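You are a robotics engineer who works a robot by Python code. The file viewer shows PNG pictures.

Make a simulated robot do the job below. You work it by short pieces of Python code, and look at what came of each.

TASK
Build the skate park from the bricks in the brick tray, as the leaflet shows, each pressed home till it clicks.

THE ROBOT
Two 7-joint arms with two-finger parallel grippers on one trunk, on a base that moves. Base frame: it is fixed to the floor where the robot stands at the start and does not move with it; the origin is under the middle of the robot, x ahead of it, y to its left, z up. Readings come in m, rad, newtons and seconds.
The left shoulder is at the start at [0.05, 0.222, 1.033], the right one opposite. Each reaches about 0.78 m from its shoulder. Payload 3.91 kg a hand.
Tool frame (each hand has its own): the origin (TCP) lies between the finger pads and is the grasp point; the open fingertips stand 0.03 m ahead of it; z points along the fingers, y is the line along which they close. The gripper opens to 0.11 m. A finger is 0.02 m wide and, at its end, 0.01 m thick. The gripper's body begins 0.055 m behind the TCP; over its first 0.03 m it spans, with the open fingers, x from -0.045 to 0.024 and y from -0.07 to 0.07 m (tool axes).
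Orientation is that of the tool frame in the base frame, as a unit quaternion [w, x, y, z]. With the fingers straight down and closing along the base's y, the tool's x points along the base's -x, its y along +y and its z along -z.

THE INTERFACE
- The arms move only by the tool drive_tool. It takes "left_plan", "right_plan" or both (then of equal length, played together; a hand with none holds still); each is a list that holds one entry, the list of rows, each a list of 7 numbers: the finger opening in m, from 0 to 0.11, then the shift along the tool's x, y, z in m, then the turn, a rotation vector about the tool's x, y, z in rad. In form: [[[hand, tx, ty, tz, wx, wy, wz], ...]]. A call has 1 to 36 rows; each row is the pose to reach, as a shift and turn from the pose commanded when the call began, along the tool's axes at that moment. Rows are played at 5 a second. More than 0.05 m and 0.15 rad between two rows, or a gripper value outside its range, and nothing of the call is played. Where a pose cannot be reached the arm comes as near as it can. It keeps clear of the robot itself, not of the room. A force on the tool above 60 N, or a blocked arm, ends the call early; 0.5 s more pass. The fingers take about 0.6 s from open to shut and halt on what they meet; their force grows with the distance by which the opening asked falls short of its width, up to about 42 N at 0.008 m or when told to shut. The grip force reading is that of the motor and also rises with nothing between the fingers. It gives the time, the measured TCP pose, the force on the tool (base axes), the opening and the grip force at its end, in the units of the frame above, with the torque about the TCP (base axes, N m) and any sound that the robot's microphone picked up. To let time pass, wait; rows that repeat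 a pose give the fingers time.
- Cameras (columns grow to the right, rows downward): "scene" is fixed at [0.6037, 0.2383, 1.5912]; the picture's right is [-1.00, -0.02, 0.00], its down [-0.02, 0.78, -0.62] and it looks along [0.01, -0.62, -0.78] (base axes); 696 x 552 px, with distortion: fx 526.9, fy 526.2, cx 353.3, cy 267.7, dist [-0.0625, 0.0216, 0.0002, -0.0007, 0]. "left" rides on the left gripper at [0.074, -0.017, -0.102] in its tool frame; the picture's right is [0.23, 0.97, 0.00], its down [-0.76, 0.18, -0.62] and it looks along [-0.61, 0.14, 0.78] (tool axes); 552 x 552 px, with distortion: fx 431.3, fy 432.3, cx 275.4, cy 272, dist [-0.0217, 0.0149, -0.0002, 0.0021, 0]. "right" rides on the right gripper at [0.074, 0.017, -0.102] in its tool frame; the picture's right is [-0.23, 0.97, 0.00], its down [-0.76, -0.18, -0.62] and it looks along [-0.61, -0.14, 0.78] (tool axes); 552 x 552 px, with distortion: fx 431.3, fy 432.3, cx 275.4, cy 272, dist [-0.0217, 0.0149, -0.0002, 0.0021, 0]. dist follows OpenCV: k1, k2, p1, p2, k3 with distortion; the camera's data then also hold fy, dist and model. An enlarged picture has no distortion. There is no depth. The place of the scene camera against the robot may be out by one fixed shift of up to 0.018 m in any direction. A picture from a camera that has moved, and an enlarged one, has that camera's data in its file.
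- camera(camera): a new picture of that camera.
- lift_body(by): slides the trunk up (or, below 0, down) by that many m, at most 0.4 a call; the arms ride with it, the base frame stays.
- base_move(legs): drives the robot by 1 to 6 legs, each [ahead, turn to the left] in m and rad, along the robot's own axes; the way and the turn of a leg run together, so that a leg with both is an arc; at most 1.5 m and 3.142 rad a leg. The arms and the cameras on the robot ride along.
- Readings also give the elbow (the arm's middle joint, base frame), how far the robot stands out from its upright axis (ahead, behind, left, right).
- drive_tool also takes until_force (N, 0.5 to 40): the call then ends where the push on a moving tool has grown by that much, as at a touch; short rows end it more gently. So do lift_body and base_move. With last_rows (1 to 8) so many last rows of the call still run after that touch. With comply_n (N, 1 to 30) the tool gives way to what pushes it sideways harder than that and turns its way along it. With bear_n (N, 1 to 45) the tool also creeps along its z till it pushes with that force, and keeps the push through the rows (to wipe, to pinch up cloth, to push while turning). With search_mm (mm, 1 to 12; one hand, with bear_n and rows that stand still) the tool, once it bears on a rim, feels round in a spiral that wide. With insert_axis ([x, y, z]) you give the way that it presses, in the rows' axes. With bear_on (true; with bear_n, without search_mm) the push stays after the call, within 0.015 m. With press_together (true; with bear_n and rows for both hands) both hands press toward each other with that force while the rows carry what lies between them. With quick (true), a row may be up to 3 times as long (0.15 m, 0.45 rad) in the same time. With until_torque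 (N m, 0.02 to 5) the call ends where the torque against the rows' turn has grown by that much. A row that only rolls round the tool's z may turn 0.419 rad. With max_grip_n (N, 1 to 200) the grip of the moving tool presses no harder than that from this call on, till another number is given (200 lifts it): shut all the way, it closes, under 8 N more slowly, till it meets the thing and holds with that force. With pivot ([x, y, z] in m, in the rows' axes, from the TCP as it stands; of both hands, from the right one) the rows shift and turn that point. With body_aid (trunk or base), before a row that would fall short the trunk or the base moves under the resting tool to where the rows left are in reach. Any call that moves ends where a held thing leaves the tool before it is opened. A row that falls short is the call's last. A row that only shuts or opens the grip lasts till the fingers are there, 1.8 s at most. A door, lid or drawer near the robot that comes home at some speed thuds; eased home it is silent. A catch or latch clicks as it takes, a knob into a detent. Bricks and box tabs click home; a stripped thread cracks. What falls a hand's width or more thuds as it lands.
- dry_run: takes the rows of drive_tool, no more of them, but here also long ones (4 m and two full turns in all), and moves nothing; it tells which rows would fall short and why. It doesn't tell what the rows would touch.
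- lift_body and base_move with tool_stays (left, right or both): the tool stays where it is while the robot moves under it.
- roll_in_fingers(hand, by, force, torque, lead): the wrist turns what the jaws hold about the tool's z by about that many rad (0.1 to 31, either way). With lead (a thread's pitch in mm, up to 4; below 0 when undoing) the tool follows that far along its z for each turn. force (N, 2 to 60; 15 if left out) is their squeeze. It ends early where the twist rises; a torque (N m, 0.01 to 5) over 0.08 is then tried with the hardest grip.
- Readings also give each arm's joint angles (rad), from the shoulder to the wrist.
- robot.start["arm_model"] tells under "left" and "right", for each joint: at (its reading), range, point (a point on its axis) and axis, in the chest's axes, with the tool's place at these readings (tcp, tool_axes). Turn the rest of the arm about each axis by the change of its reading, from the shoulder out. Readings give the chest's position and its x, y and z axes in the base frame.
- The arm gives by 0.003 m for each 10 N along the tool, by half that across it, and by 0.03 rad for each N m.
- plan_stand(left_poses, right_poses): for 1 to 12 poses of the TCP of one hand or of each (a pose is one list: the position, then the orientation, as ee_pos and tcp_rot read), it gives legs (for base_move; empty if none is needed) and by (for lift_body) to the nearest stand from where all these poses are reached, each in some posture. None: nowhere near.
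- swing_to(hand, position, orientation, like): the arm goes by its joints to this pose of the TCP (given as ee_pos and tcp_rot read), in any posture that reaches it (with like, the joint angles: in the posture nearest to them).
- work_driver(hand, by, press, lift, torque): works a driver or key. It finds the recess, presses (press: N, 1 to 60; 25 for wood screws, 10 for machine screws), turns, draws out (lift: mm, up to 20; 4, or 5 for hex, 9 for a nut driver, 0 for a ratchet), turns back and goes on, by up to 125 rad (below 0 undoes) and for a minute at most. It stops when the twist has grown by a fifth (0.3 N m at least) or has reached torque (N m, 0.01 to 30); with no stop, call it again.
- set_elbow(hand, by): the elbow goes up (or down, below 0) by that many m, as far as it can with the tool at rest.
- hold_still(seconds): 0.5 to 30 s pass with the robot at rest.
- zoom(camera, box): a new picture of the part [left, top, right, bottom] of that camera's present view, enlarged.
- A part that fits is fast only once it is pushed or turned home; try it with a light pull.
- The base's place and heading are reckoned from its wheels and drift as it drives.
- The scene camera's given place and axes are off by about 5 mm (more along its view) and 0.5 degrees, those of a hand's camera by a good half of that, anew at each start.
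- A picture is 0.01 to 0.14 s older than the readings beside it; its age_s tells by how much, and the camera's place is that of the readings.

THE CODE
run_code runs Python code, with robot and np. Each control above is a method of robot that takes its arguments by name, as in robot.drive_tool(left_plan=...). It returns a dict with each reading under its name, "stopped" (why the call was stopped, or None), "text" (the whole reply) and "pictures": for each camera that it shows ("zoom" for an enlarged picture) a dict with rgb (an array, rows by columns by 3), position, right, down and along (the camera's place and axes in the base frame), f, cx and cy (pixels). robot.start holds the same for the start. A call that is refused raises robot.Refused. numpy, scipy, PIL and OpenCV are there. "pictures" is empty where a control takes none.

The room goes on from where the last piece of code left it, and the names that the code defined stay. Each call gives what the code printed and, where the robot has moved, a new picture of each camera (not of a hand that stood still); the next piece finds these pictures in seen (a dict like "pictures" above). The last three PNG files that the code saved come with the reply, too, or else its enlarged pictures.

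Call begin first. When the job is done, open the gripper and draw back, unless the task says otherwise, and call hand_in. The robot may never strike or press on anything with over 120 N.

Request:
begin()

```text
The code runs in /workdir/runs/start0.
t: 0.0
left_ee_pos: [0.4037, -0.0114, 1.0666]
left_tcp_rot: [0.0, -0.001, 1.0, 0.0]
left_ft_force: [-0.2, 0.3, 0.1]
left_ft_torque: [0.01, 0.0, 0.03]
left_grip_width: 0.1101
left_grasp_force: 0.1
left_joint angles: [1.932, 0.133, -1.281, 1.367, 1.878, -1.957, 1.349]
left_elbow: [0.3263, 0.2417, 1.1428]
right_ee_pos: [0.3072, -0.2605, 0.9783]
right_tcp_rot: [0.0, 0.0, 1.0, 0.001]
right_ft_force: [-0.6, -0.4, -0.1]
right_ft_torque: [0.01, -0.03, -0.02]
right_grip_width: 0.1098
right_grasp_force: 0.0
right_joint angles: [-0.204, 2.169, 0.529, 2.232, -0.946, 1.415, -2.309]
right_elbow: [0.1047, -0.464, 1.2051]
trunk travel left (down, up): [-0.275, 0.207]
robot x, y, heading: [0.0004, -0.0011, -0.0]
stands out: [0.449, 0.293, 0.308, 0.536]
chest position: [-0.0001, 0.0008, 1.0324]
chest axes: [[1.0, 0.0, 0.0], [0.0, 1.0, 0.0], [0.0, 0.0, 1.0]]
at 0 s; pictures: scene, right, left
```

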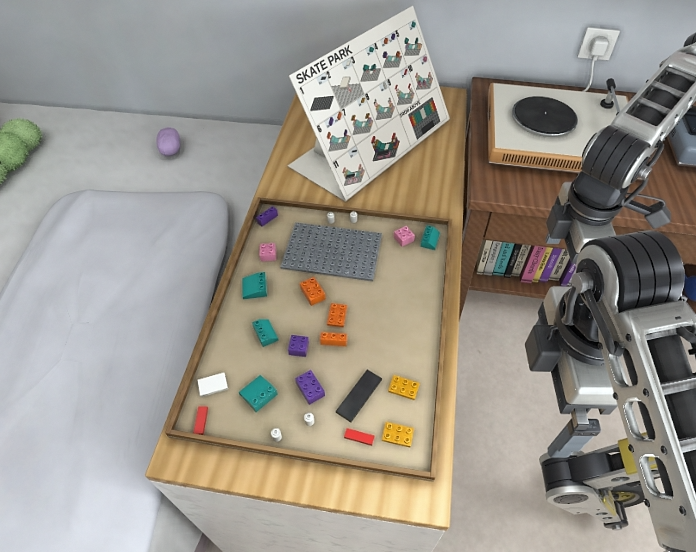

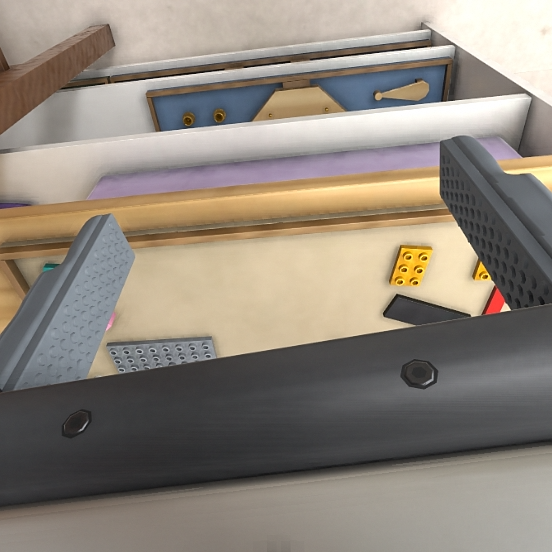

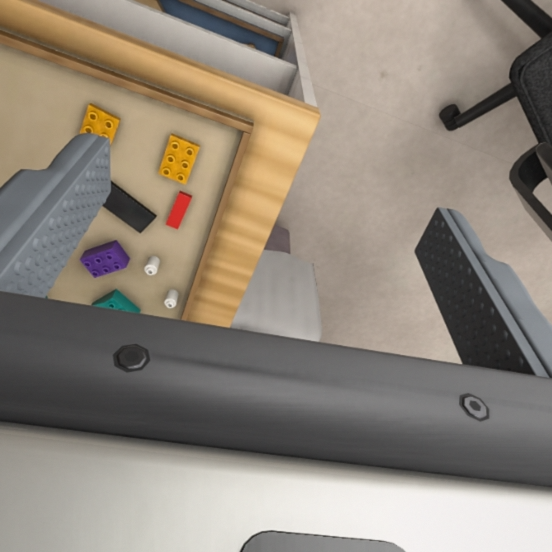

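```python
import cv2, os
from PIL import Image
def save(name, rgb):
    Image.fromarray(np.asarray(rgb).astype(np.uint8)).save(name)
r=robot.zoom(camera="scene", box=[280,0,450,200])
print(r['text'])
z=r['pictures']['zoom']; print({k:v for k,v in z.items() if k!='rgb'}, z['rgb'].shape)
save('leaf.png', z['rgb'])
r=robot.zoom(camera="scene", box=[160,190,460,490])
save('tray.png', r['pictures']['zoom']['rgb'])
print(robot.start.keys())
print(robot.start['arm_model'])
```

```text
2.68 times; it has an f, cx and cy of its own
{'position': array([0.6037, 0.2383, 1.5912]), 'right': array([-0.9997, -0.0238,  0.    ]), 'down': array([-0.0186,  0.7819, -0.6232]), 'along': array([ 0.0148, -0.623 , -0.7821]), 'f': 1411.6, 'cx': 315.6, 'cy': 730.9, 'age_s': 0.029} (549, 696, 3)
dict_keys(['stopped', 'text', 't', 'left_ee_pos', 'left_tcp_rot', 'left_ft_force', 'left_ft_torque', 'left_grip_width', 'left_grasp_force', 'left_joint angles', 'left_elbow', 'right_ee_pos', 'right_tcp_rot', 'right_ft_force', 'right_ft_torque', 'right_grip_width', 'right_grasp_force', 'right_joint angles', 'right_elbow', 'trunk travel left (down, up)', 'robot x, y, heading', 'stands out', 'chest position', 'chest axes', 'pictures', 'arm_model'])
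{'left': {'at': [1.9319, 0.13265, -1.2816, 1.36694, 1.87763, -1.95599, 1.34862], 'range': [[-1.15192, 2.96706], [-0.40143, 2.56563], [-2.56563, 2.56563], [0.03491, 2.51327], [-2.86234, 2.86234], [-2.00713, 2.00713], [-3.00197, 3.00197]], 'point': [[0.05, 0.1578, 0.0], [0.05, 0.2222, 0.0], [0.1328, 0.234, 0.0313], [0.3263, 0.2426, 0.1104], [0.3633, 0.1657, 0.1507], [0.4035, -0.0112, 0.2243], [0.4035, -0.0112, 0.1693]], 'axis': [[0.0, -1.0, 0.0], [-0.3532, 0.0, 0.9355], [-0.9273, -0.1322, -0.3501], [0.3738, -0.2827, -0.8834], [-0.2051, 0.9036, -0.376], [-0.9752, -0.2213, 0.0001], [0.0001, 0.0003, 1.0]], 'slides': [False, False, False, False, False, False, False], 'tcp': [0.4035, -0.0113, 0.0343], 'tool_axes': [[-1.0, -0.001, 0.0001], [-0.001, 1.0, -0.0003], [-0.0001, -0.0003, -1.0]]}, 'right': {'at': [-0.20473, 2.1691, 0.52814, 2.23175, -0.94527, 1.41459, -2.30855], 'range': [[-1.15192, 2.96706], [-0.40143, 2.56563], [-2.56563, 2.56563], [0.03491, 2.51327], [-2.86234, 2.86234], [-2.00713, 2.00713], [-3.00197, 3.00197]], 'point': [[0.05, -0.1578, 0.0], [0.05, -0.2222, 0.0], [0.0602, -0.296, 0.0492], [0.1027, -0.4625, 0.1688], [0.1771, -0.4046, 0.166], [0.3072, -0.2614, 0.1356], [0.3072, -0.2614, 0.0806]], 'axis': [[0.0, -1.0, 0.0], [-0.9791, 0.0, 0.2032], [0.1145, -0.8263, 0.5515], [-0.3484, 0.4865, 0.8012], [0.6641, 0.7313, -0.1552], [-0.7402, 0.6724, 0.0007], [-0.0003, 0.0007, -1.0]], 'slides': [False, False, False, False, False, False, False], 'tcp': [0.3071, -0.2613, -0.0544], 'tool_axes': [[-1.0, -0.0004, 0.0003], [-0.0004, 1.0, 0.0007], [-0.0003, 0.0007, -1.0]]}}
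at 0 s; pictures: leaf.png, tray.png
```

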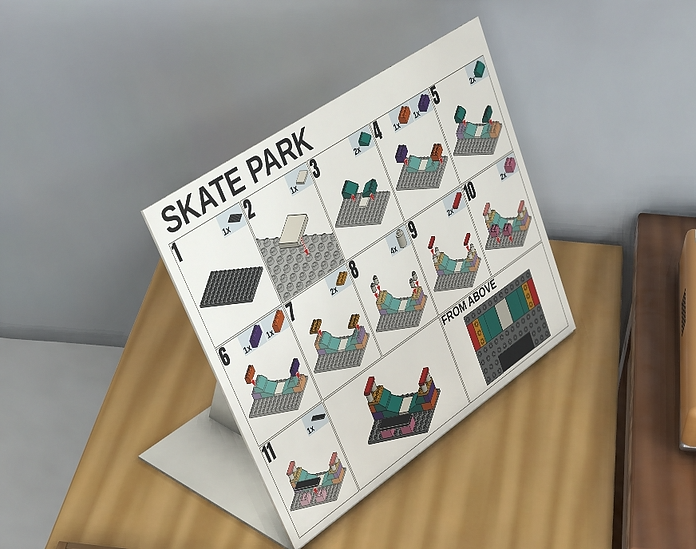

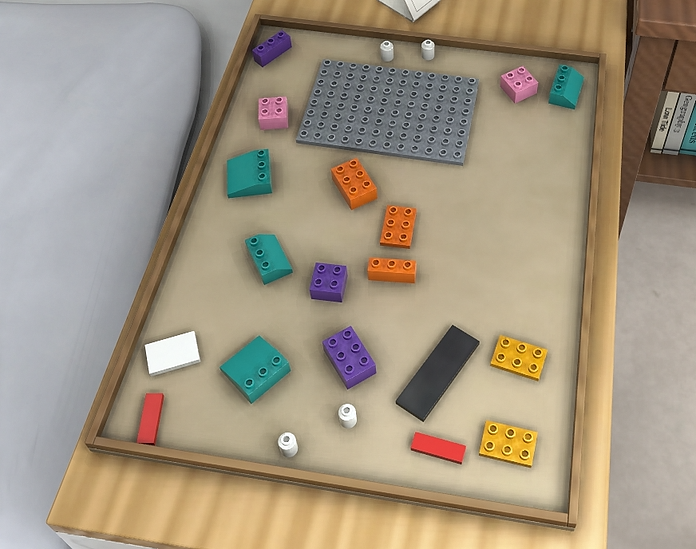

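```python
for i,b in enumerate([[290,55,380,140],[350,10,445,105],[310,110,400,200]]):
    r=robot.zoom(camera="scene", box=b)
    print(r['text'])
    save(f'leaf{i}.png', r['pictures']['zoom']['rgb'])
```

```text
6.32 times; it has an f, cx and cy of its own
5.57 times; it has an f, cx and cy of its own
6.03 times; it has an f, cx and cy of its own
at 0 s; pictures: leaf0.png, leaf1.png, leaf2.png
```

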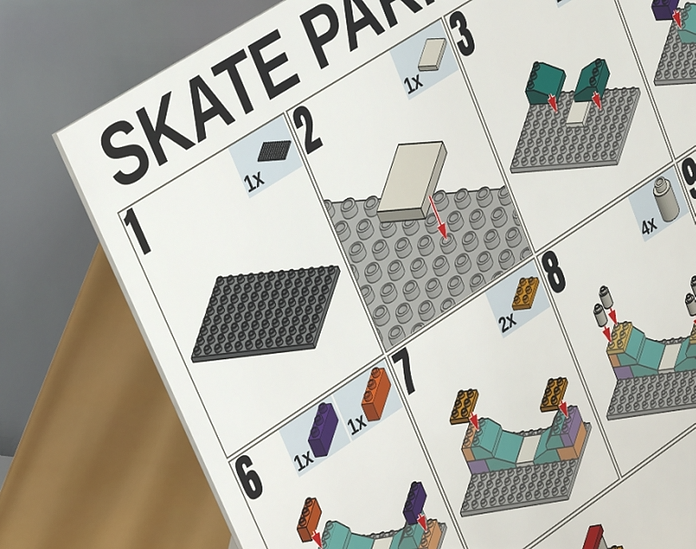

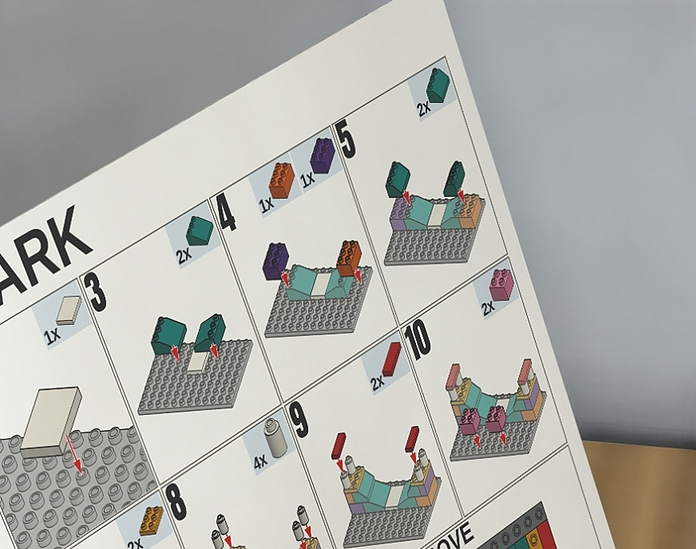

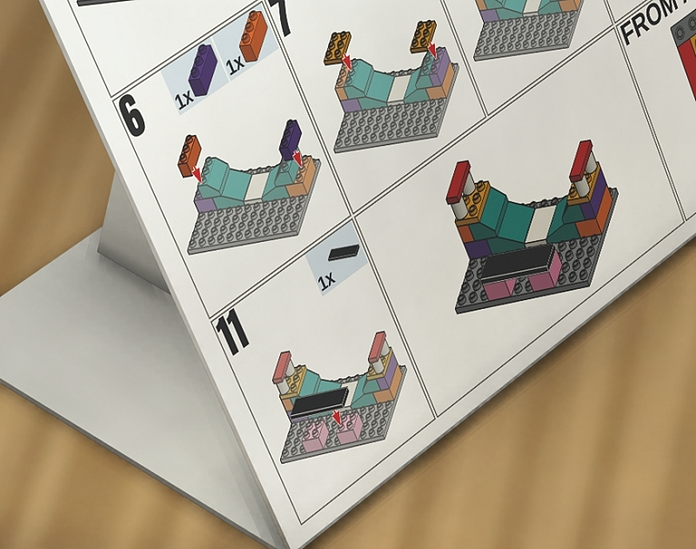

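```python
def campose(p):
    R=np.stack([p['right'],p['down'],p['along']],1)
    return np.array(p['position']),R
def proj(p,X):
    C,R=campose(p); X=np.atleast_2d(X); Y=(X-C)@R
    x=Y[:,0]/Y[:,2]; y=Y[:,1]/Y[:,2]
    if 'dist' in p and p['dist'] is not None:
        k1,k2,p1,p2,k3=p['dist']; r2=x*x+y*y; s=1+k1*r2+k2*r2**2+k3*r2**3
        x,y=x*s+2*p1*x*y+p2*(r2+2*x*x), y*s+p1*(r2+2*y*y)+2*p2*x*y
    return np.stack([p['f']*x+p['cx'],p.get('fy',p['f'])*y+p['cy']],1)
def ray(p,uv):
    uv=np.atleast_2d(np.array(uv,float))
    K=np.array([[p['f'],0,p['cx']],[0,p.get('fy',p['f']),p['cy']],[0,0,1]])
    d=np.array(p.get('dist',[0,0,0,0,0]),float)
    n=cv2.undistortPoints(uv.reshape(-1,1,2),K,d).reshape(-1,2)
    C,R=campose(p)
    D=np.c_[n,np.ones(len(n))]@R.T
    return C,D
def onz(p,uv,z):
    C,D=ray(p,uv); t=(z-C[2])/D[:,2]; return C+D*t[:,None]
S=robot.start['pictures']['scene']; print({k:v for k,v in S.items() if k!='rgb'})
print({k:v for k,v in robot.start['pictures']['right'].items() if k!='rgb'})
zs=[]
for b in [[280,40,380,130],[345,0,445,90],[300,110,400,200],[360,60,460,150],[320,60,420,150]]:
    zs.append(robot.zoom(camera="scene", box=b)['pictures']['zoom'])
# leaflet corners in first zoom
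z0={'position':S['position'],'right':S['right'],'down':S['down'],'along':S['along'],'f':1411.6,'cx':315.6,'cy':730.9}
cor=np.array([[142,209],[478,16],[576,328],[300,548]],float)
nn=(cor-[315.6,730.9])/1411.6
W,H=1800,1300
Hm=cv2.getPerspectiveTransform(np.float32([[0,0],[W,0],[W,H],[0,H]]),np.float32(nn))
acc=np.zeros((H,W,3));ws=np.zeros((H,W))
for z in zs:
    K=np.array([[z['f'],0,z['cx']],[0,z['f'],z['cy']],[0,0,1]])
    im=cv2.warpPerspective(z['rgb'],K@Hm,(W,H),flags=cv2.INTER_CUBIC|cv2.WARP_INVERSE_MAP)
    m=cv2.warpPerspective(np.pad(np.ones((z['rgb'].shape[0]-8,z['rgb'].shape[1]-8)),4),K@Hm,(W,H),flags=cv2.INTER_NEAREST|cv2.WARP_INVERSE_MAP)
    acc+=im*m[...,None];ws+=m
leaf=(acc/np.maximum(ws,1)[...,None]).clip(0,255).astype(np.uint8)
save('leafrect.png',leaf)
```

```text
{'position': array([0.6037, 0.2383, 1.5912]), 'right': array([-0.9997, -0.0238,  0.    ]), 'down': array([-0.0186,  0.7819, -0.6232]), 'along': array([ 0.0148, -0.623 , -0.7821]), 'f': 526.9, 'cx': 353.3, 'cy': 267.7, 'fy': 526.2, 'dist': array([-0.0625,  0.0216,  0.0002, -0.0007,  0.    ]), 'model': 'radial', 'age_s': 0.029}
{'position': array([ 0.2329, -0.2436,  1.0812]), 'right': array([2.284e-01, 9.736e-01, 6.000e-04]), 'down': array([ 0.7613, -0.1789,  0.6232]), 'along': array([ 0.6069, -0.1418, -0.782 ]), 'f': 431.3, 'cx': 275.4, 'cy': 272.0, 'fy': 432.3, 'dist': array([-0.0217,  0.0149, -0.0002,  0.0021,  0.    ]), 'model': 'radial', 'age_s': 0.033}
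at 0 s; pictures: leafrect.png
```

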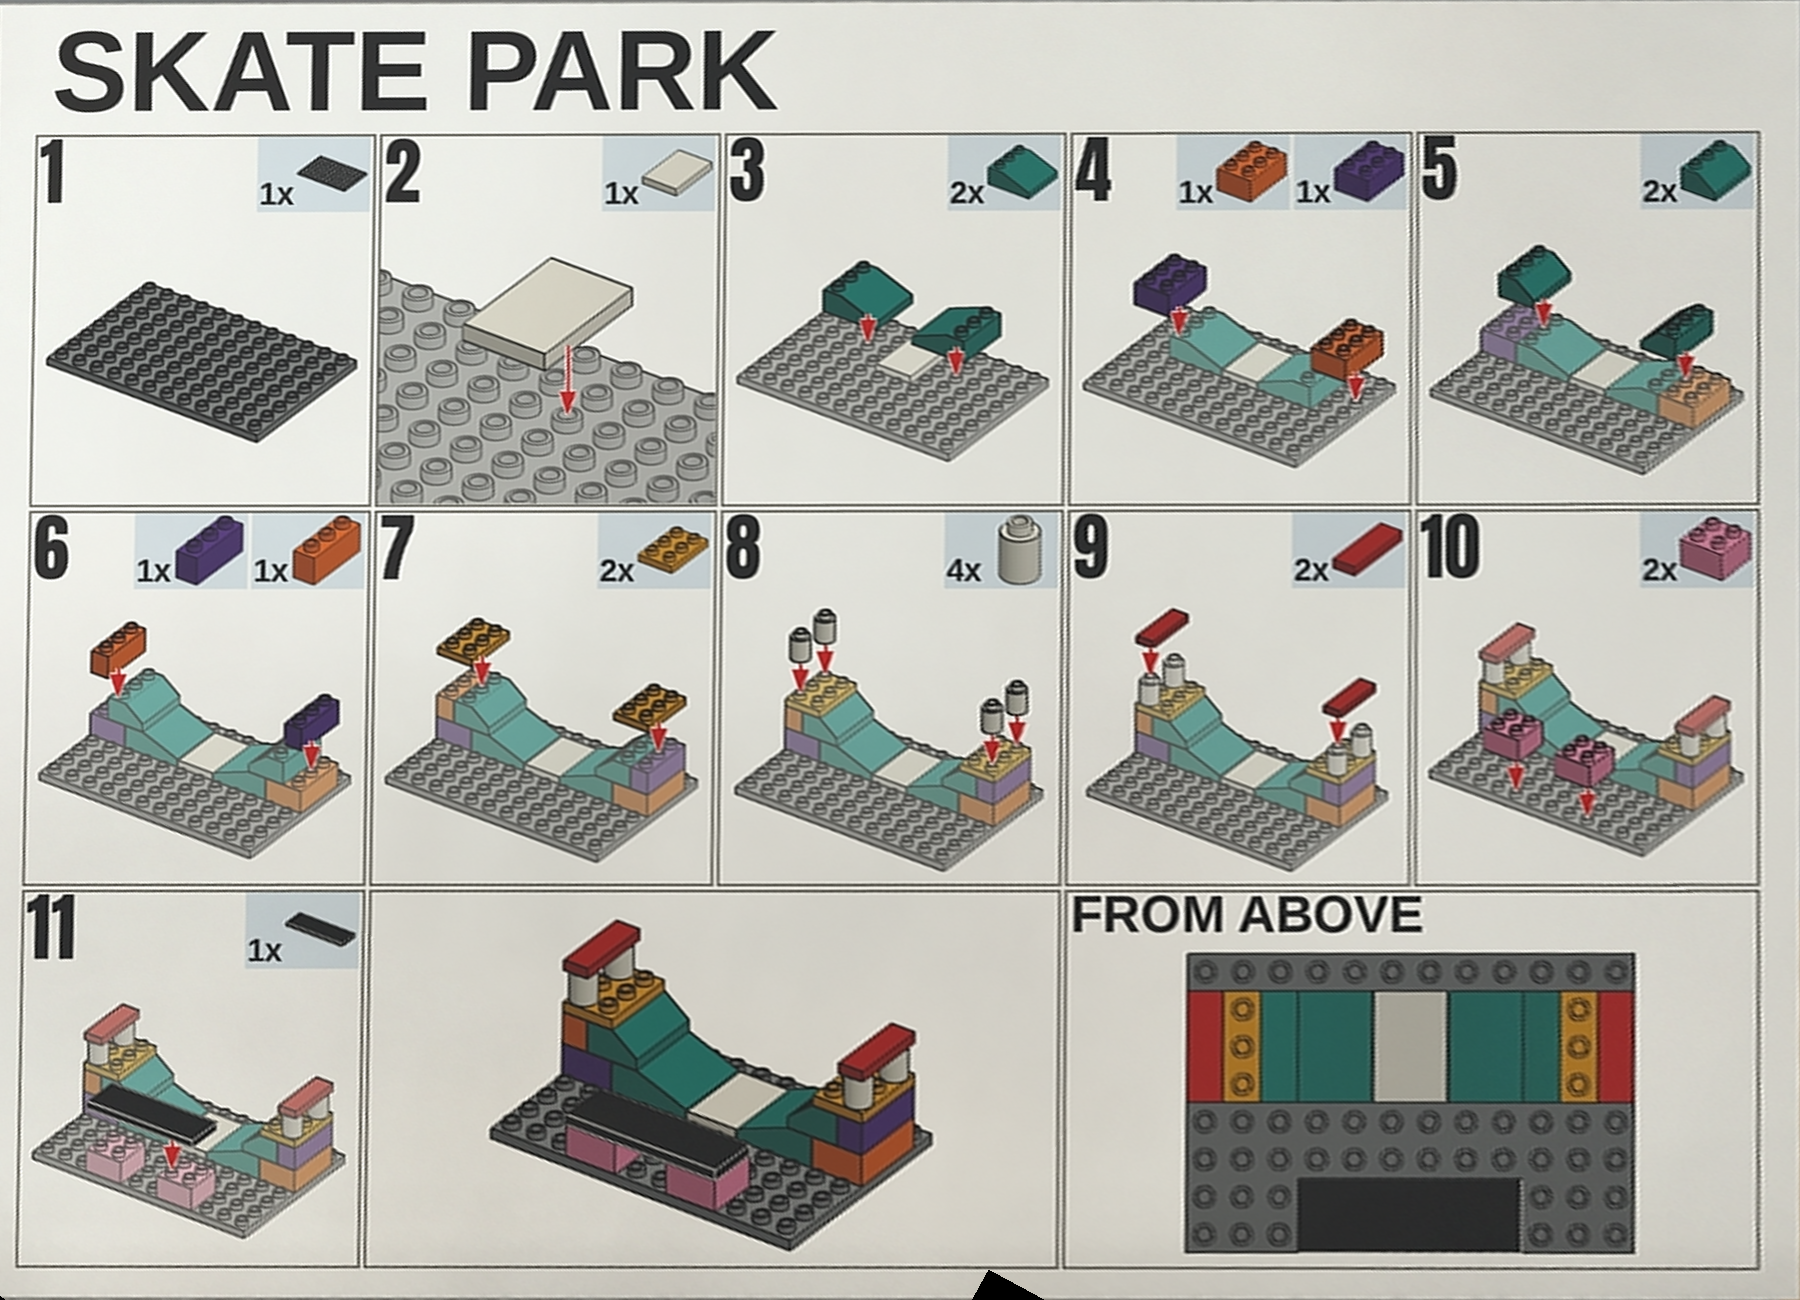

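```python
def tri(obs):
    A=np.zeros((3,3));b=np.zeros(3);L=[]
    for p,uv in obs:
        C,D=ray(p,uv); d=D[0]/np.linalg.norm(D[0]); M=np.eye(3)-np.outer(d,d);A+=M;b+=M@C;L.append((M,C))
    X=np.linalg.solve(A,b)
    return X,[round(float(np.linalg.norm(M@(X-C))),4) for M,C in L]
P=robot.start['pictures']
print(tri([(P['scene'],(404,386)),(P['left'],(100,122)),(P['right'],(411,266))]))
print(tri([(P['scene'],(398,433)),(P['left'],(179,159))]))
print(tri([(P['scene'],(360,436)),(P['left'],(179,210))]))
print(tri([(P['scene'],(381,233)),(P['right'],(108,343))]))
print(tri([(P['scene'],(374,277)),(P['right'],(213,337))]))
for z in [0.74,0.76,0.78]:
    c=onz(P['scene'],[(296,223),(381,233),(374,277),(282,265)],z); print(c, np.linalg.norm(c-np.roll(c,1,0),axis=1))
```

```text
(array([ 0.5218538 , -0.17187633,  0.73771748]), [0.0051, 0.0054, 0.0012])
(array([ 0.53685715, -0.08652609,  0.74465317]), [0.0019, 0.0019])
(array([ 0.59957468, -0.08096245,  0.74251975]), [0.0018, 0.0018])
(array([ 0.56139285, -0.52967944,  0.73935212]), [0.0067, 0.0067])
(array([ 0.57551395, -0.40301744,  0.7451235 ]), [0.0078, 0.0078])
[[ 0.74986796 -0.56363707  0.74      ]
 [ 0.56169921 -0.53807403  0.74      ]
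 [ 0.57707183 -0.41649588  0.74      ]
 [ 0.76794215 -0.44340072  0.74      ]] [0.12158723 0.1898972  0.12254618 0.19275723]
[[ 0.74643356 -0.54479456  0.76      ]
 [ 0.56268607 -0.51983216  0.76      ]
 [ 0.57769749 -0.40111063  0.76      ]
 [ 0.76408307 -0.42738332  0.76      ]] [0.11873039 0.18543533 0.1196668  0.18822816]
[[ 0.74299917 -0.52595206  0.78      ]
 [ 0.56367293 -0.50159029  0.78      ]
 [ 0.57832315 -0.38572539  0.78      ]
 [ 0.760224   -0.41136592  0.78      ]] [0.11587355 0.18097346 0.11678743 0.18369909]
at 0 s; pictures: none, as the robot has not moved
```

```python
def ortho(pics,z,x0,x1,y0,y1,res=0.0006,grid=0.05):
    # image: up=+x, left=+y
    xs=np.arange(x1,x0,-res); ys=np.arange(y1,y0,-res)
    X,Y=np.meshgrid(xs,ys,indexing='ij'); Pw=np.stack([X,Y,np.full_like(X,z)],-1).reshape(-1,3)
    acc=np.zeros(X.shape+(3,));ws=np.zeros(X.shape)
    for p in pics:
        uv=proj(p,Pw).reshape(X.shape+(2,)).astype(np.float32)
        im=cv2.remap(p['rgb'],uv[...,0],uv[...,1],cv2.INTER_CUBIC)
        h,w=p['rgb'].shape[:2]
        m=(uv[...,0]>2)&(uv[...,0]<w-3)&(uv[...,1]>2)&(uv[...,1]<h-3)
        acc+=im*m[...,None];ws+=m
    im=(acc/np.maximum(ws,1)[...,None]).clip(0,255).astype(np.uint8).copy()
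    if grid:
        for x in np.arange(np.ceil(x0/grid)*grid,x1,grid):
            r=int(round((x1-x)/res)); cv2.line(im,(0,r),(12,r),(255,0,0),1); cv2.putText(im,f'{x:.2f}',(14,r+4),0,0.4,(255,0,0),1)
            for y in np.arange(np.ceil(y0/grid)*grid,y1,grid):
                c=int(round((y1-y)/res)); cv2.drawMarker(im,(c,r),(255,0,0),0,5)
        for y in np.arange(np.ceil(y0/grid)*grid,y1,grid):
            c=int(round((y1-y)/res)); cv2.putText(im,f'{y:.2f}',(c-18,12),0,0.4,(255,0,0),1)
    return im
def scene_tiles():
    return [robot.zoom(camera="scene", box=b)['pictures']['zoom'] for b in [[200,185,370,320],[310,185,480,320],[160,290,340,432],[300,290,470,424],[150,380,330,500],[290,380,470,500]]]
T0=scene_tiles()
save('ortho.png',ortho(T0,0.742,0.38,0.92,-0.8,0.05,res=0.0006))
```

```text
at 0 s; pictures: ortho.png
```

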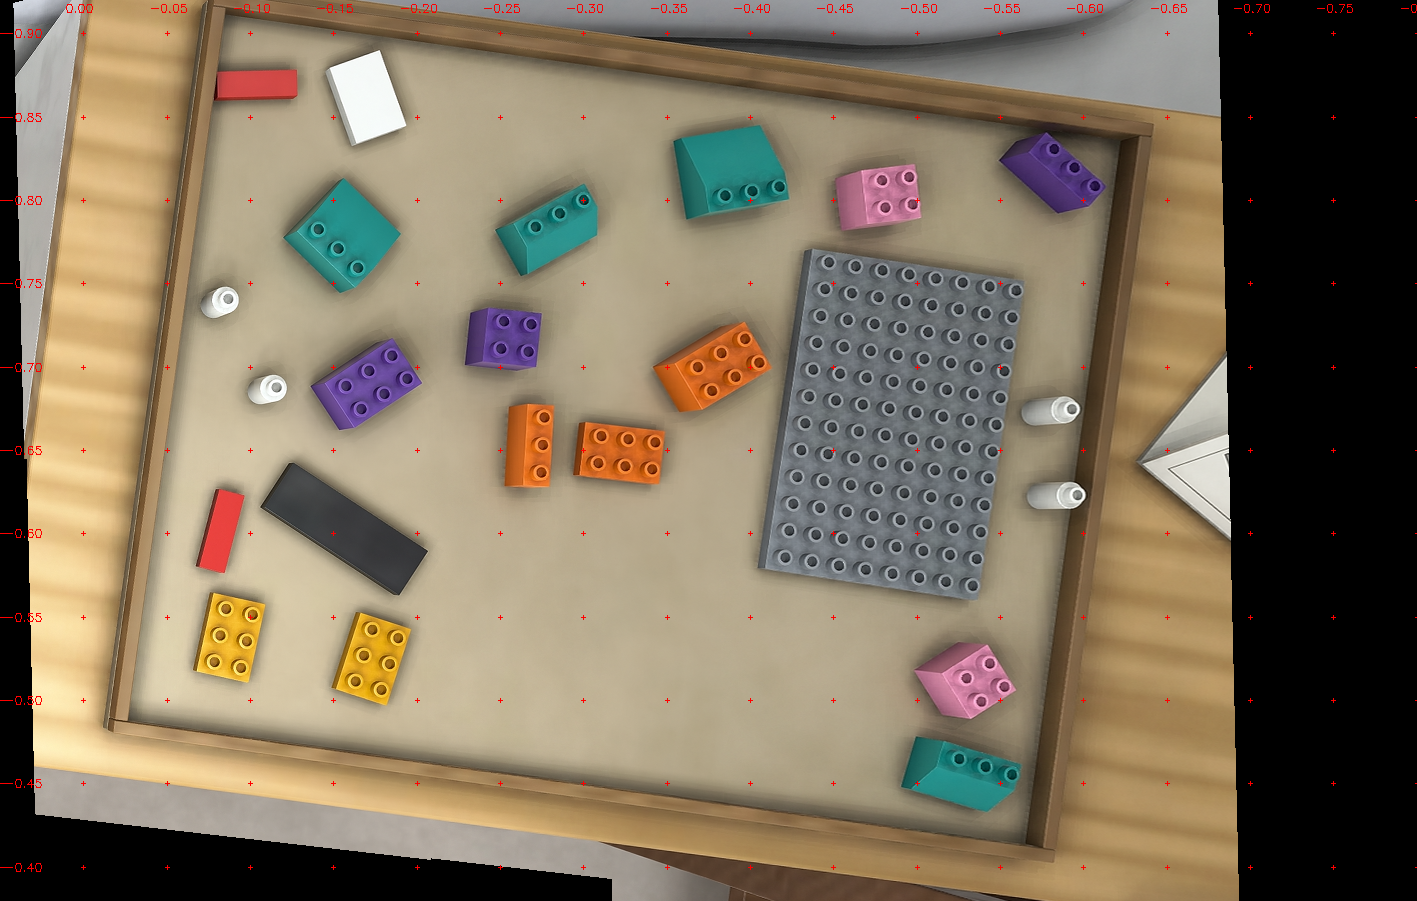

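```python
from scipy.spatial.transform import Rotation as Rot
from scipy.optimize import least_squares
np.set_printoptions(precision=4,suppress=True,linewidth=160)
def q2R(q): return Rot.from_quat([q[1],q[2],q[3],q[0]]).as_matrix()
def R2q(R):
    q=Rot.from_matrix(R).as_quat(); return [float(q[3]),float(q[0]),float(q[1]),float(q[2])]
def Rz(a): return Rot.from_euler('z',a).as_matrix()
RD=np.diag([-1.,1,-1])
def down(yaw_deg): return Rz(np.radians(yaw_deg))@RD
def yawof(R): 
    return np.degrees(np.arctan2(-R[1,0],-R[0,0]))
last=dict(robot.start)
def upd(r):
    for k,v in r.items():
        if k not in('pictures',): last[k]=v
    return r
def pose(h,r=None):
    r=r or last
    return np.array(r[h+'_ee_pos'],float),q2R(r[h+'_tcp_rot'])
print(last['right_ee_pos'],last['right_tcp_rot'],last['right_joint angles'])
pts=[(0.87,-0.10,0),(0.86,-0.17,0),(0.81,-0.57,0),(0.455,-0.52,0),(0.54,-0.09,0),(0.75,-0.5,-7),(0.58,-0.48,-7)]
ps=[[x,y,0.77]+R2q(down(a)) for x,y,a in pts]
print(robot.plan_stand(right_poses=ps)['text'])
print(robot.plan_stand(left_poses=ps)['text'])
for p in ps: print(p[:2],robot.plan_stand(right_poses=[p])['text'])
```

```text
[0.3072, -0.2605, 0.9783] [0.0, 0.0, 1.0, 0.001] [-0.204, 2.169, 0.529, 2.232, -0.946, 1.415, -2.309]
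legs: None
by: None
legs: None
by: None
[0.87, -0.1] legs: [[0.15, 0.0], [0.0, 1.047]]
by: 0.0
[0.86, -0.17] legs: [[0.15, 0.0], [0.0, 1.047]]
by: 0.0
[0.81, -0.57] legs: [[0.0, -1.374], [0.3824, 0.0], [0.0, 2.421]]
by: 0.0
[0.455, -0.52] legs: [[0.0, -1.571], [0.075, 0.0], [0.0, 1.571]]
by: 0.0
[0.54, -0.09] legs: [[0.075, 0.0]]
by: 0.0
[0.75, -0.5] legs: [[0.0, -1.374], [0.3824, 0.0], [0.0, 2.421]]
by: 0.0
[0.58, -0.48] legs: [[0.15, 0.0]]
by: 0.0
at 0 s; pictures: scene
```

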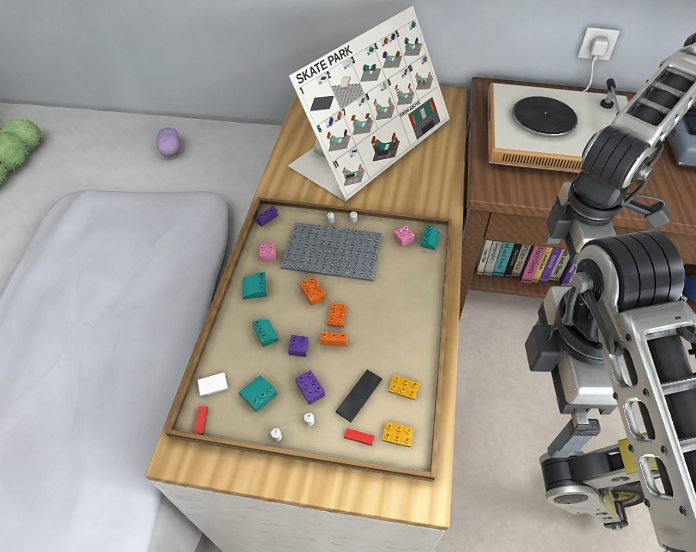

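```python
AM=robot.start['arm_model']
def fk_chest(h,q):
    m=AM[h]; p=np.array(m['tcp'],float); R=np.array(m['tool_axes'],float).T
    pts=np.array(m['point'],float); el=pts[3].copy(); wr=pts[5].copy()
    for i in range(6,-1,-1):
        a=np.array(m['axis'][i],float);a/=np.linalg.norm(a)
        Q=Rot.from_rotvec(a*(q[i]-m['at'][i])).as_matrix()
        p=pts[i]+Q@(p-pts[i]); R=Q@R
        if i<3: el=pts[i]+Q@(el-pts[i])
    return p,R,el
for h in ['left','right']:
    m=AM[h]; print(h, fk_chest(h,np.zeros(7)))
def rows_to(h,p,R,grip,step=0.03,astep=0.12,nmin=1,start=None,ease=True):
    p0,R0=start or pose(h)
    d=R0.T@(np.array(p)-p0); w=Rot.from_matrix(R0.T@R).as_rotvec()
    k=1.5 if ease else 1.0
    n=int(max(nmin,np.ceil(k*np.linalg.norm(d)/step),np.ceil(k*np.linalg.norm(w)/astep)))
    s=np.arange(1,n+1)/n
    if ease: s=3*s**2-2*s**3
    return [[float(grip)]+list(map(float,d*t))+list(map(float,w*t)) for t in s]
print(robot.dry_run(left_plan=[[[0.11,0,0,0,0,0,1.4],[0.11,0,0,0,0,0,2.8]]])['text'])
print(robot.dry_run(left_plan=[[[0.11,0,0,0,0,0,-1.4],[0.11,0,0,0,0,0,-2.8]]])['text'])
r=robot.zoom(camera='scene',box=[480,380,696,552]); save('b.png',r['pictures']['zoom']['rgb'])
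print(onz(S,[(543,460),(552,510),(625,525)],0.15))
print(onz(S,[(146,476),(447,530),(467,88),(297,95)],0.735))
print(onz(S,[(465,290),(545,300)],0.0))
```

```text
left (array([ 0.0499,  0.2221, -0.7756]), array([[-1.    , -0.0001, -0.0001],
       [-0.0001,  1.    , -0.0001],
       [ 0.0001, -0.0001, -1.    ]]), array([ 0.0699,  0.2221, -0.2976]))
right (array([ 0.0502, -0.2221, -0.7757]), array([[-1.    , -0.    ,  0.0002],
       [-0.    ,  1.    , -0.    ],
       [-0.0002, -0.    , -1.    ]]), array([ 0.0701, -0.2222, -0.2977]))
every row is in reach
left hand would fall short: row 2 (row 2: joint 5, 7 at its end (1 is at the shoulder); short by 0.002 m and 0.576 rad; another posture of the arm reaches the last pose; with body_aid the robot looks for a place from which the rows are in reach)
[[ 0.0946 -0.2472  0.15  ]
 [ 0.0955 -0.1165  0.15  ]
 [-0.0872 -0.0807  0.15  ]]
[[ 0.9412 -0.0092  0.735 ]
 [ 0.4668  0.0581  0.735 ]
 [ 0.3065 -1.1176  0.735 ]
 [ 0.7946 -1.0681  0.735 ]]
[[ 0.2128 -0.9322  0.    ]
 [-0.0815 -0.8927  0.    ]]
at 0 s; pictures: scene, b.png
```

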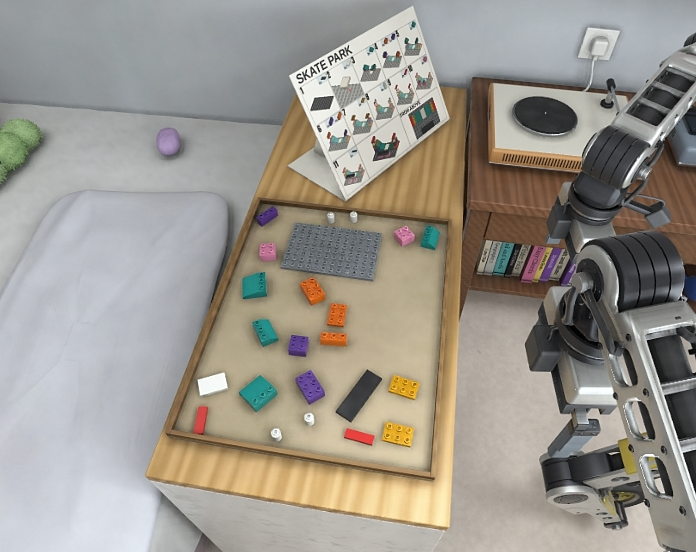

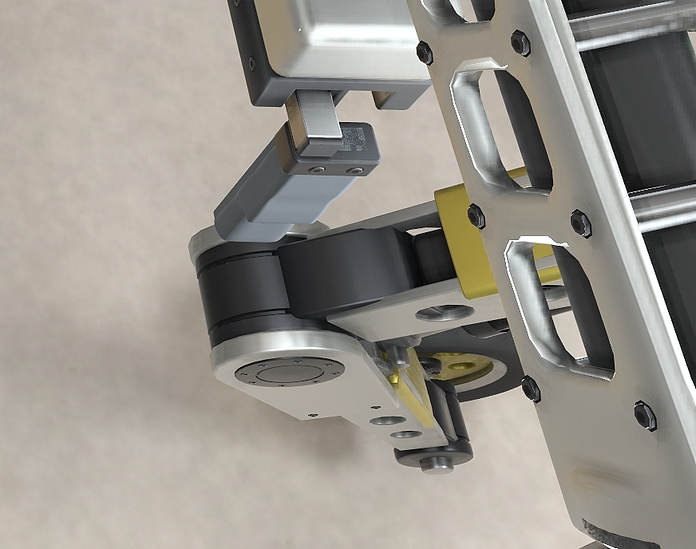

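```python
def drive(h,rows,**kw):
    r=robot.drive_tool(**{h+'_plan':[rows]},**kw); upd(r)
    if r['stopped']: print('STOPPED:',r['stopped'])
    return r
def cam(c): return robot.camera(camera=c)['pictures'][c]
ims=[]
r=drive('left',[[0.11,0,0,0,0,0,0.35*i] for i in range(1,5)]); ims.append(cam('left')['rgb'])
r=drive('left',[[0.11,0,0,0,0,0,0.35*i] for i in range(1,5)]); ims.append(cam('left')['rgb'])
print(r['text']); print(r['pictures'].keys())
save('a.png',np.hstack(ims))
```

```text
t: 2.6
left_ee_pos: [0.4041, -0.0113, 1.0679]
left_tcp_rot: [-0.001, 0.986, 0.169, -0.002]
left_ft_force: [-0.9, 0.8, 0.1]
left_ft_torque: [0.0, 0.03, 0.02]
left_grip_width: 0.1101
left_grasp_force: 0.0
left_joint angles: [2.068, 0.157, -1.478, 1.363, 2.032, -1.826, -1.513]
left_elbow: [0.3086, 0.25, 1.1769]
right_ee_pos: [0.3074, -0.2605, 0.9783]
right_tcp_rot: [0.0, 0.0, 1.0, 0.001]
right_ft_force: [0.5, 0.2, 0.3]
right_ft_torque: [0.03, 0.0, 0.0]
right_grip_width: 0.1098
right_grasp_force: 0.0
right_joint angles: [-0.204, 2.169, 0.529, 2.231, -0.944, 1.415, -2.309]
right_elbow: [0.1047, -0.464, 1.2051]
left joints allow a turn about the tool's z of: [1.571, -4.887]
trunk travel left (down, up): [-0.275, 0.207]
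robot x, y, heading: [0.0004, -0.0011, -0.0]
stands out: [0.495, 0.293, 0.31, 0.536]
chest position: [-0.0, 0.0008, 1.0322]
chest axes: [[1.0, 0.0, -0.0001], [0.0, 1.0, 0.0], [0.0001, 0.0, 1.0]]
dict_keys([])
at 3 s; pictures: scene, left, a.png
```

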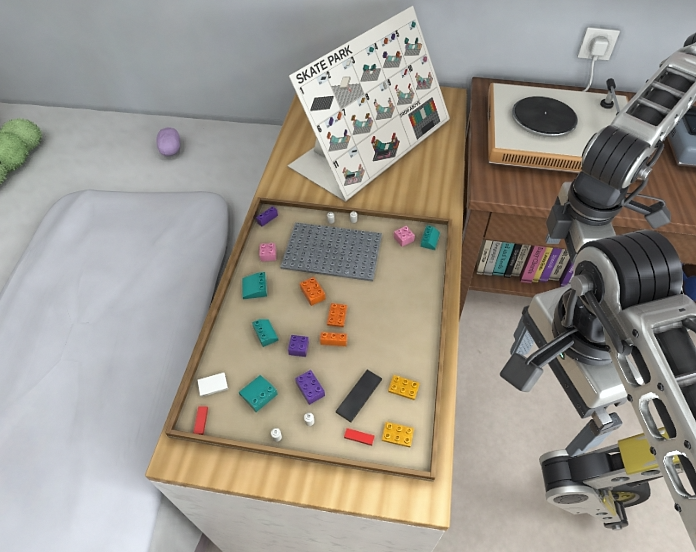

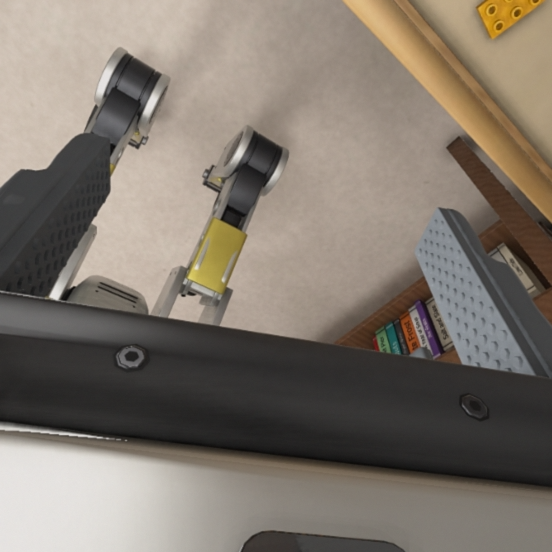

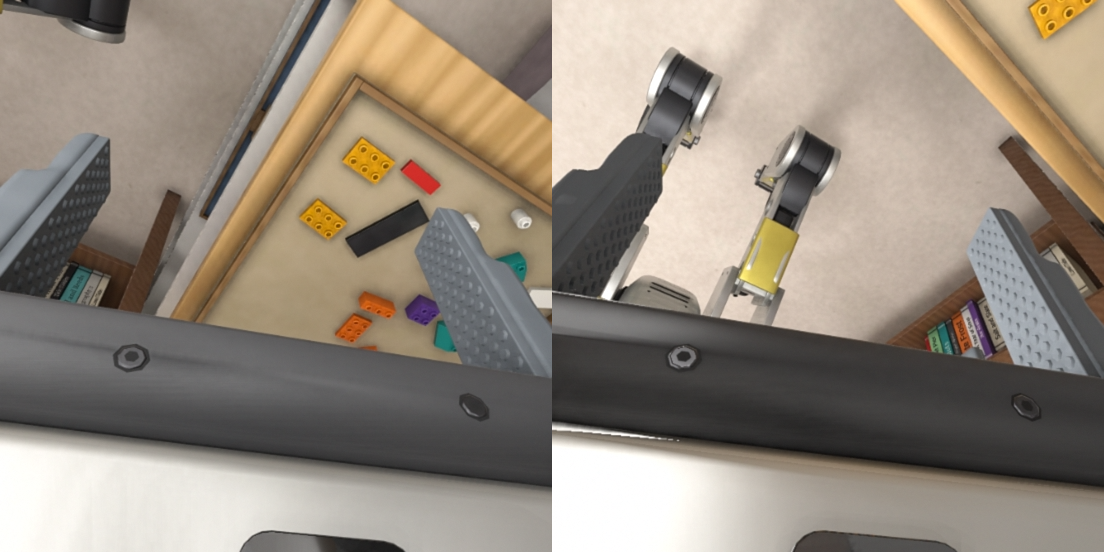

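```python
L=seen['left'];S=seen['scene']
print('right knee hub', tri([(L,(236,150)),(S,(568,497))]))
print('right knee top', tri([(L,(262,150)),(S,(556,472))]))
for z in [0.3,0.4,0.5]:
    print(z,onz(L,[(120,48),(168,78),(245,127),(288,150),(207,178)],z))
print('cab leg',tri([(L,(456,140)),(S,(460,318))]))
print(onz(L,[(456,140),(340,345)],0.0))
for z in [0.4,0.5,0.6]: print(z,onz(S,[(466,200),(545,212),(472,77)],z))
```

```text
right knee hub (array([ 0.1508, -0.0797,  0.4043]), [0.0058, 0.0058])
right knee top (array([ 0.2161, -0.0963,  0.5237]), [0.0106, 0.0106])
0.3 [[ 0.1706  0.1826  0.3   ]
 [ 0.1699  0.0866  0.3   ]
 [ 0.1672 -0.0849  0.3   ]
 [ 0.1736 -0.1858  0.3   ]
 [ 0.0243 -0.0712  0.3   ]]
0.4 [[ 0.2047  0.1651  0.4   ]
 [ 0.2042  0.0802  0.4   ]
 [ 0.2018 -0.0716  0.4   ]
 [ 0.2074 -0.1608  0.4   ]
 [ 0.0753 -0.0595  0.4   ]]
0.5 [[ 0.2389  0.1476  0.5   ]
 [ 0.2384  0.0738  0.5   ]
 [ 0.2363 -0.0582  0.5   ]
 [ 0.2412 -0.1359  0.5   ]
 [ 0.1263 -0.0477  0.5   ]]
cab leg (array([ 0.4792, -0.0393,  1.1104]), [0.0374, 0.0374])
[[ 0.3493 -0.6386  0.    ]
 [-0.4925 -0.886   0.    ]]
0.4 [[ 0.2682 -0.9997  0.4   ]
 [ 0.0203 -0.9526  0.4   ]
 [ 0.1598 -1.7306  0.4   ]]
0.5 [[ 0.2964 -0.8958  0.5   ]
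 [ 0.0693 -0.8526  0.5   ]
 [ 0.1971 -1.5653  0.5   ]]
0.6 [[ 0.3246 -0.7919  0.6   ]
 [ 0.1182 -0.7526  0.6   ]
 [ 0.2343 -1.4     0.6   ]]
at 3 s; pictures: none, as the robot has not moved
```

```python
rows=[[0.11,0,0,0,0,-0.1*i,0] for i in range(1,5)]
print(robot.dry_run(left_plan=[rows])['text'])
r=drive('left',rows); L2=cam('left')
print(r['left_ee_pos'],r['left_joint angles'])
```

```text
every row is in reach
[0.4033, -0.0105, 1.0664] [1.97, 0.136, -1.468, 1.129, 2.297, -1.911, -1.607]
at 4 s; pictures: scene, left
```

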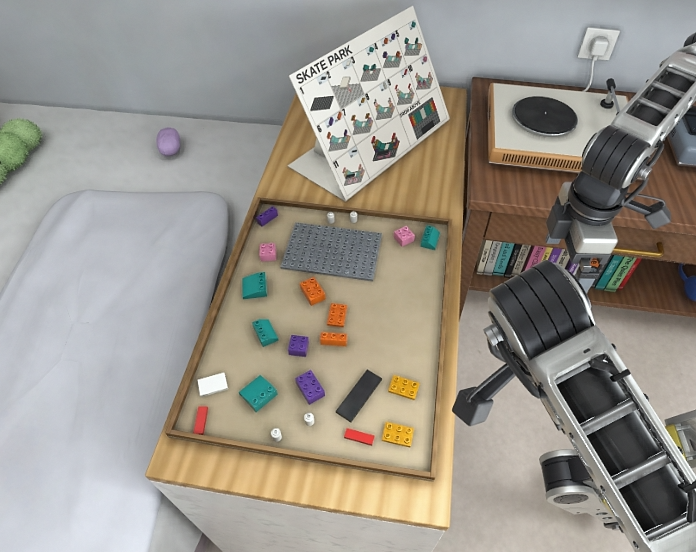

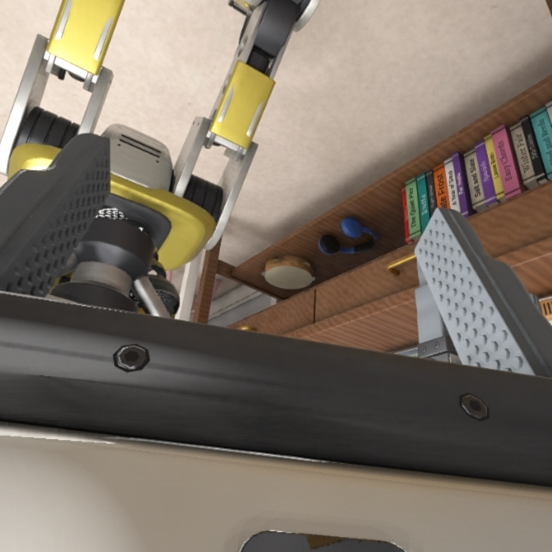

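```python
S=seen['scene'];L2=seen['left']
print('handle end',tri([(L2,(388,267)),(S,(663,253))]))
print('yellow thigh corner',tri([(L2,(275,82)),(L,(246,236))]), tri([(L2,(250,148)),(L,(225,295))]))
C,D=ray(L2,[(215,248),(256,148),(165,270),(5,180),(180,318)])
for x in [0.0,-0.05,-0.1]: print(x,C+D*((x-C[0])/D[:,0])[:,None])
# return left hand and look left
def move(h,p,R,grip,step=0.03,astep=0.12,nmin=1,hold=0,**kw):
    rows=rows_to(h,p,R,grip,step,astep,nmin)
    if len(rows)+hold>36:
        p0,R0=pose(h); pm=(p0+np.array(p))/2; Rm=R0@Rot.from_rotvec(Rot.from_matrix(R0.T@R).as_rotvec()/2).as_matrix()
        r=move(h,pm,Rm,grip,step,astep,**kw)
        if r['stopped']: return r
        return move(h,p,R,grip,step,astep,hold=hold,**kw)
    return drive(h,rows+[rows[-1]]*hold,**kw)
drive('left',[[0.11,0,0,0,0,0.1*i,0] for i in range(1,5)])
drive('left',[[0.11,0,0,0,0,0,-0.35*i] for i in range(1,9)])
r=move('left',[0.33,0.2,1.02],down(60),0.11)
print(r['text'])
```

```text
handle end (array([-0.1605, -0.6276,  0.5908]), [0.0028, 0.0028])
yellow thigh corner (array([ 0.0699, -0.158 ,  0.5156]), [0.0, 0.0]) (array([-0.0125, -0.1667,  0.5928]), [0.0007, 0.0007])
0.0 [[ 0.     -0.1322  0.8157]
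 [ 0.     -0.1717  0.5997]
 [ 0.     -0.0709  0.8739]
 [ 0.      0.1317  0.8301]
 [-0.     -0.1033  0.9312]]
-0.05 [[-0.05   -0.1496  0.7841]
 [-0.05   -0.1931  0.5465]
 [-0.05   -0.0822  0.8481]
 [-0.05    0.1408  0.7999]
 [-0.05   -0.1178  0.9112]]
-0.1 [[-0.1    -0.167   0.7525]
 [-0.1    -0.2145  0.4932]
 [-0.1    -0.0935  0.8224]
 [-0.1     0.1498  0.7697]
 [-0.1    -0.1323  0.8911]]
t: 10.1
left_ee_pos: [0.3311, 0.1989, 1.0195]
left_tcp_rot: [0.002, -0.499, 0.866, -0.003]
left_ft_force: [0.3, 0.3, 0.6]
left_ft_torque: [0.01, 0.01, 0.0]
left_grip_width: 0.1101
left_grasp_force: 0.0
left_joint angles: [2.576, 0.874, -2.101, 2.082, 2.227, -1.552, 2.075]
left_elbow: [0.1664, 0.4364, 1.2033]
right_ee_pos: [0.3072, -0.2605, 0.9783]
right_tcp_rot: [0.0, 0.0, 1.0, 0.002]
right_ft_force: [-0.3, -0.2, 0.5]
right_ft_torque: [0.05, 0.03, 0.03]
right_grip_width: 0.1098
right_grasp_force: 0.1
right_joint angles: [-0.206, 2.169, 0.527, 2.232, -0.946, 1.414, -2.309]
right_elbow: [0.102, -0.4622, 1.2033]
left joints allow a turn about the tool's z of: [5.236, -1.047]
trunk travel left (down, up): [-0.275, 0.207]
robot x, y, heading: [0.0004, -0.0011, -0.0]
stands out: [0.397, 0.293, 0.508, 0.536]
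chest position: [-0.0001, 0.0008, 1.0328]
chest axes: [[1.0, 0.0, 0.0], [0.0, 1.0, 0.0001], [0.0, -0.0001, 1.0]]
at 10 s; pictures: scene, left
```

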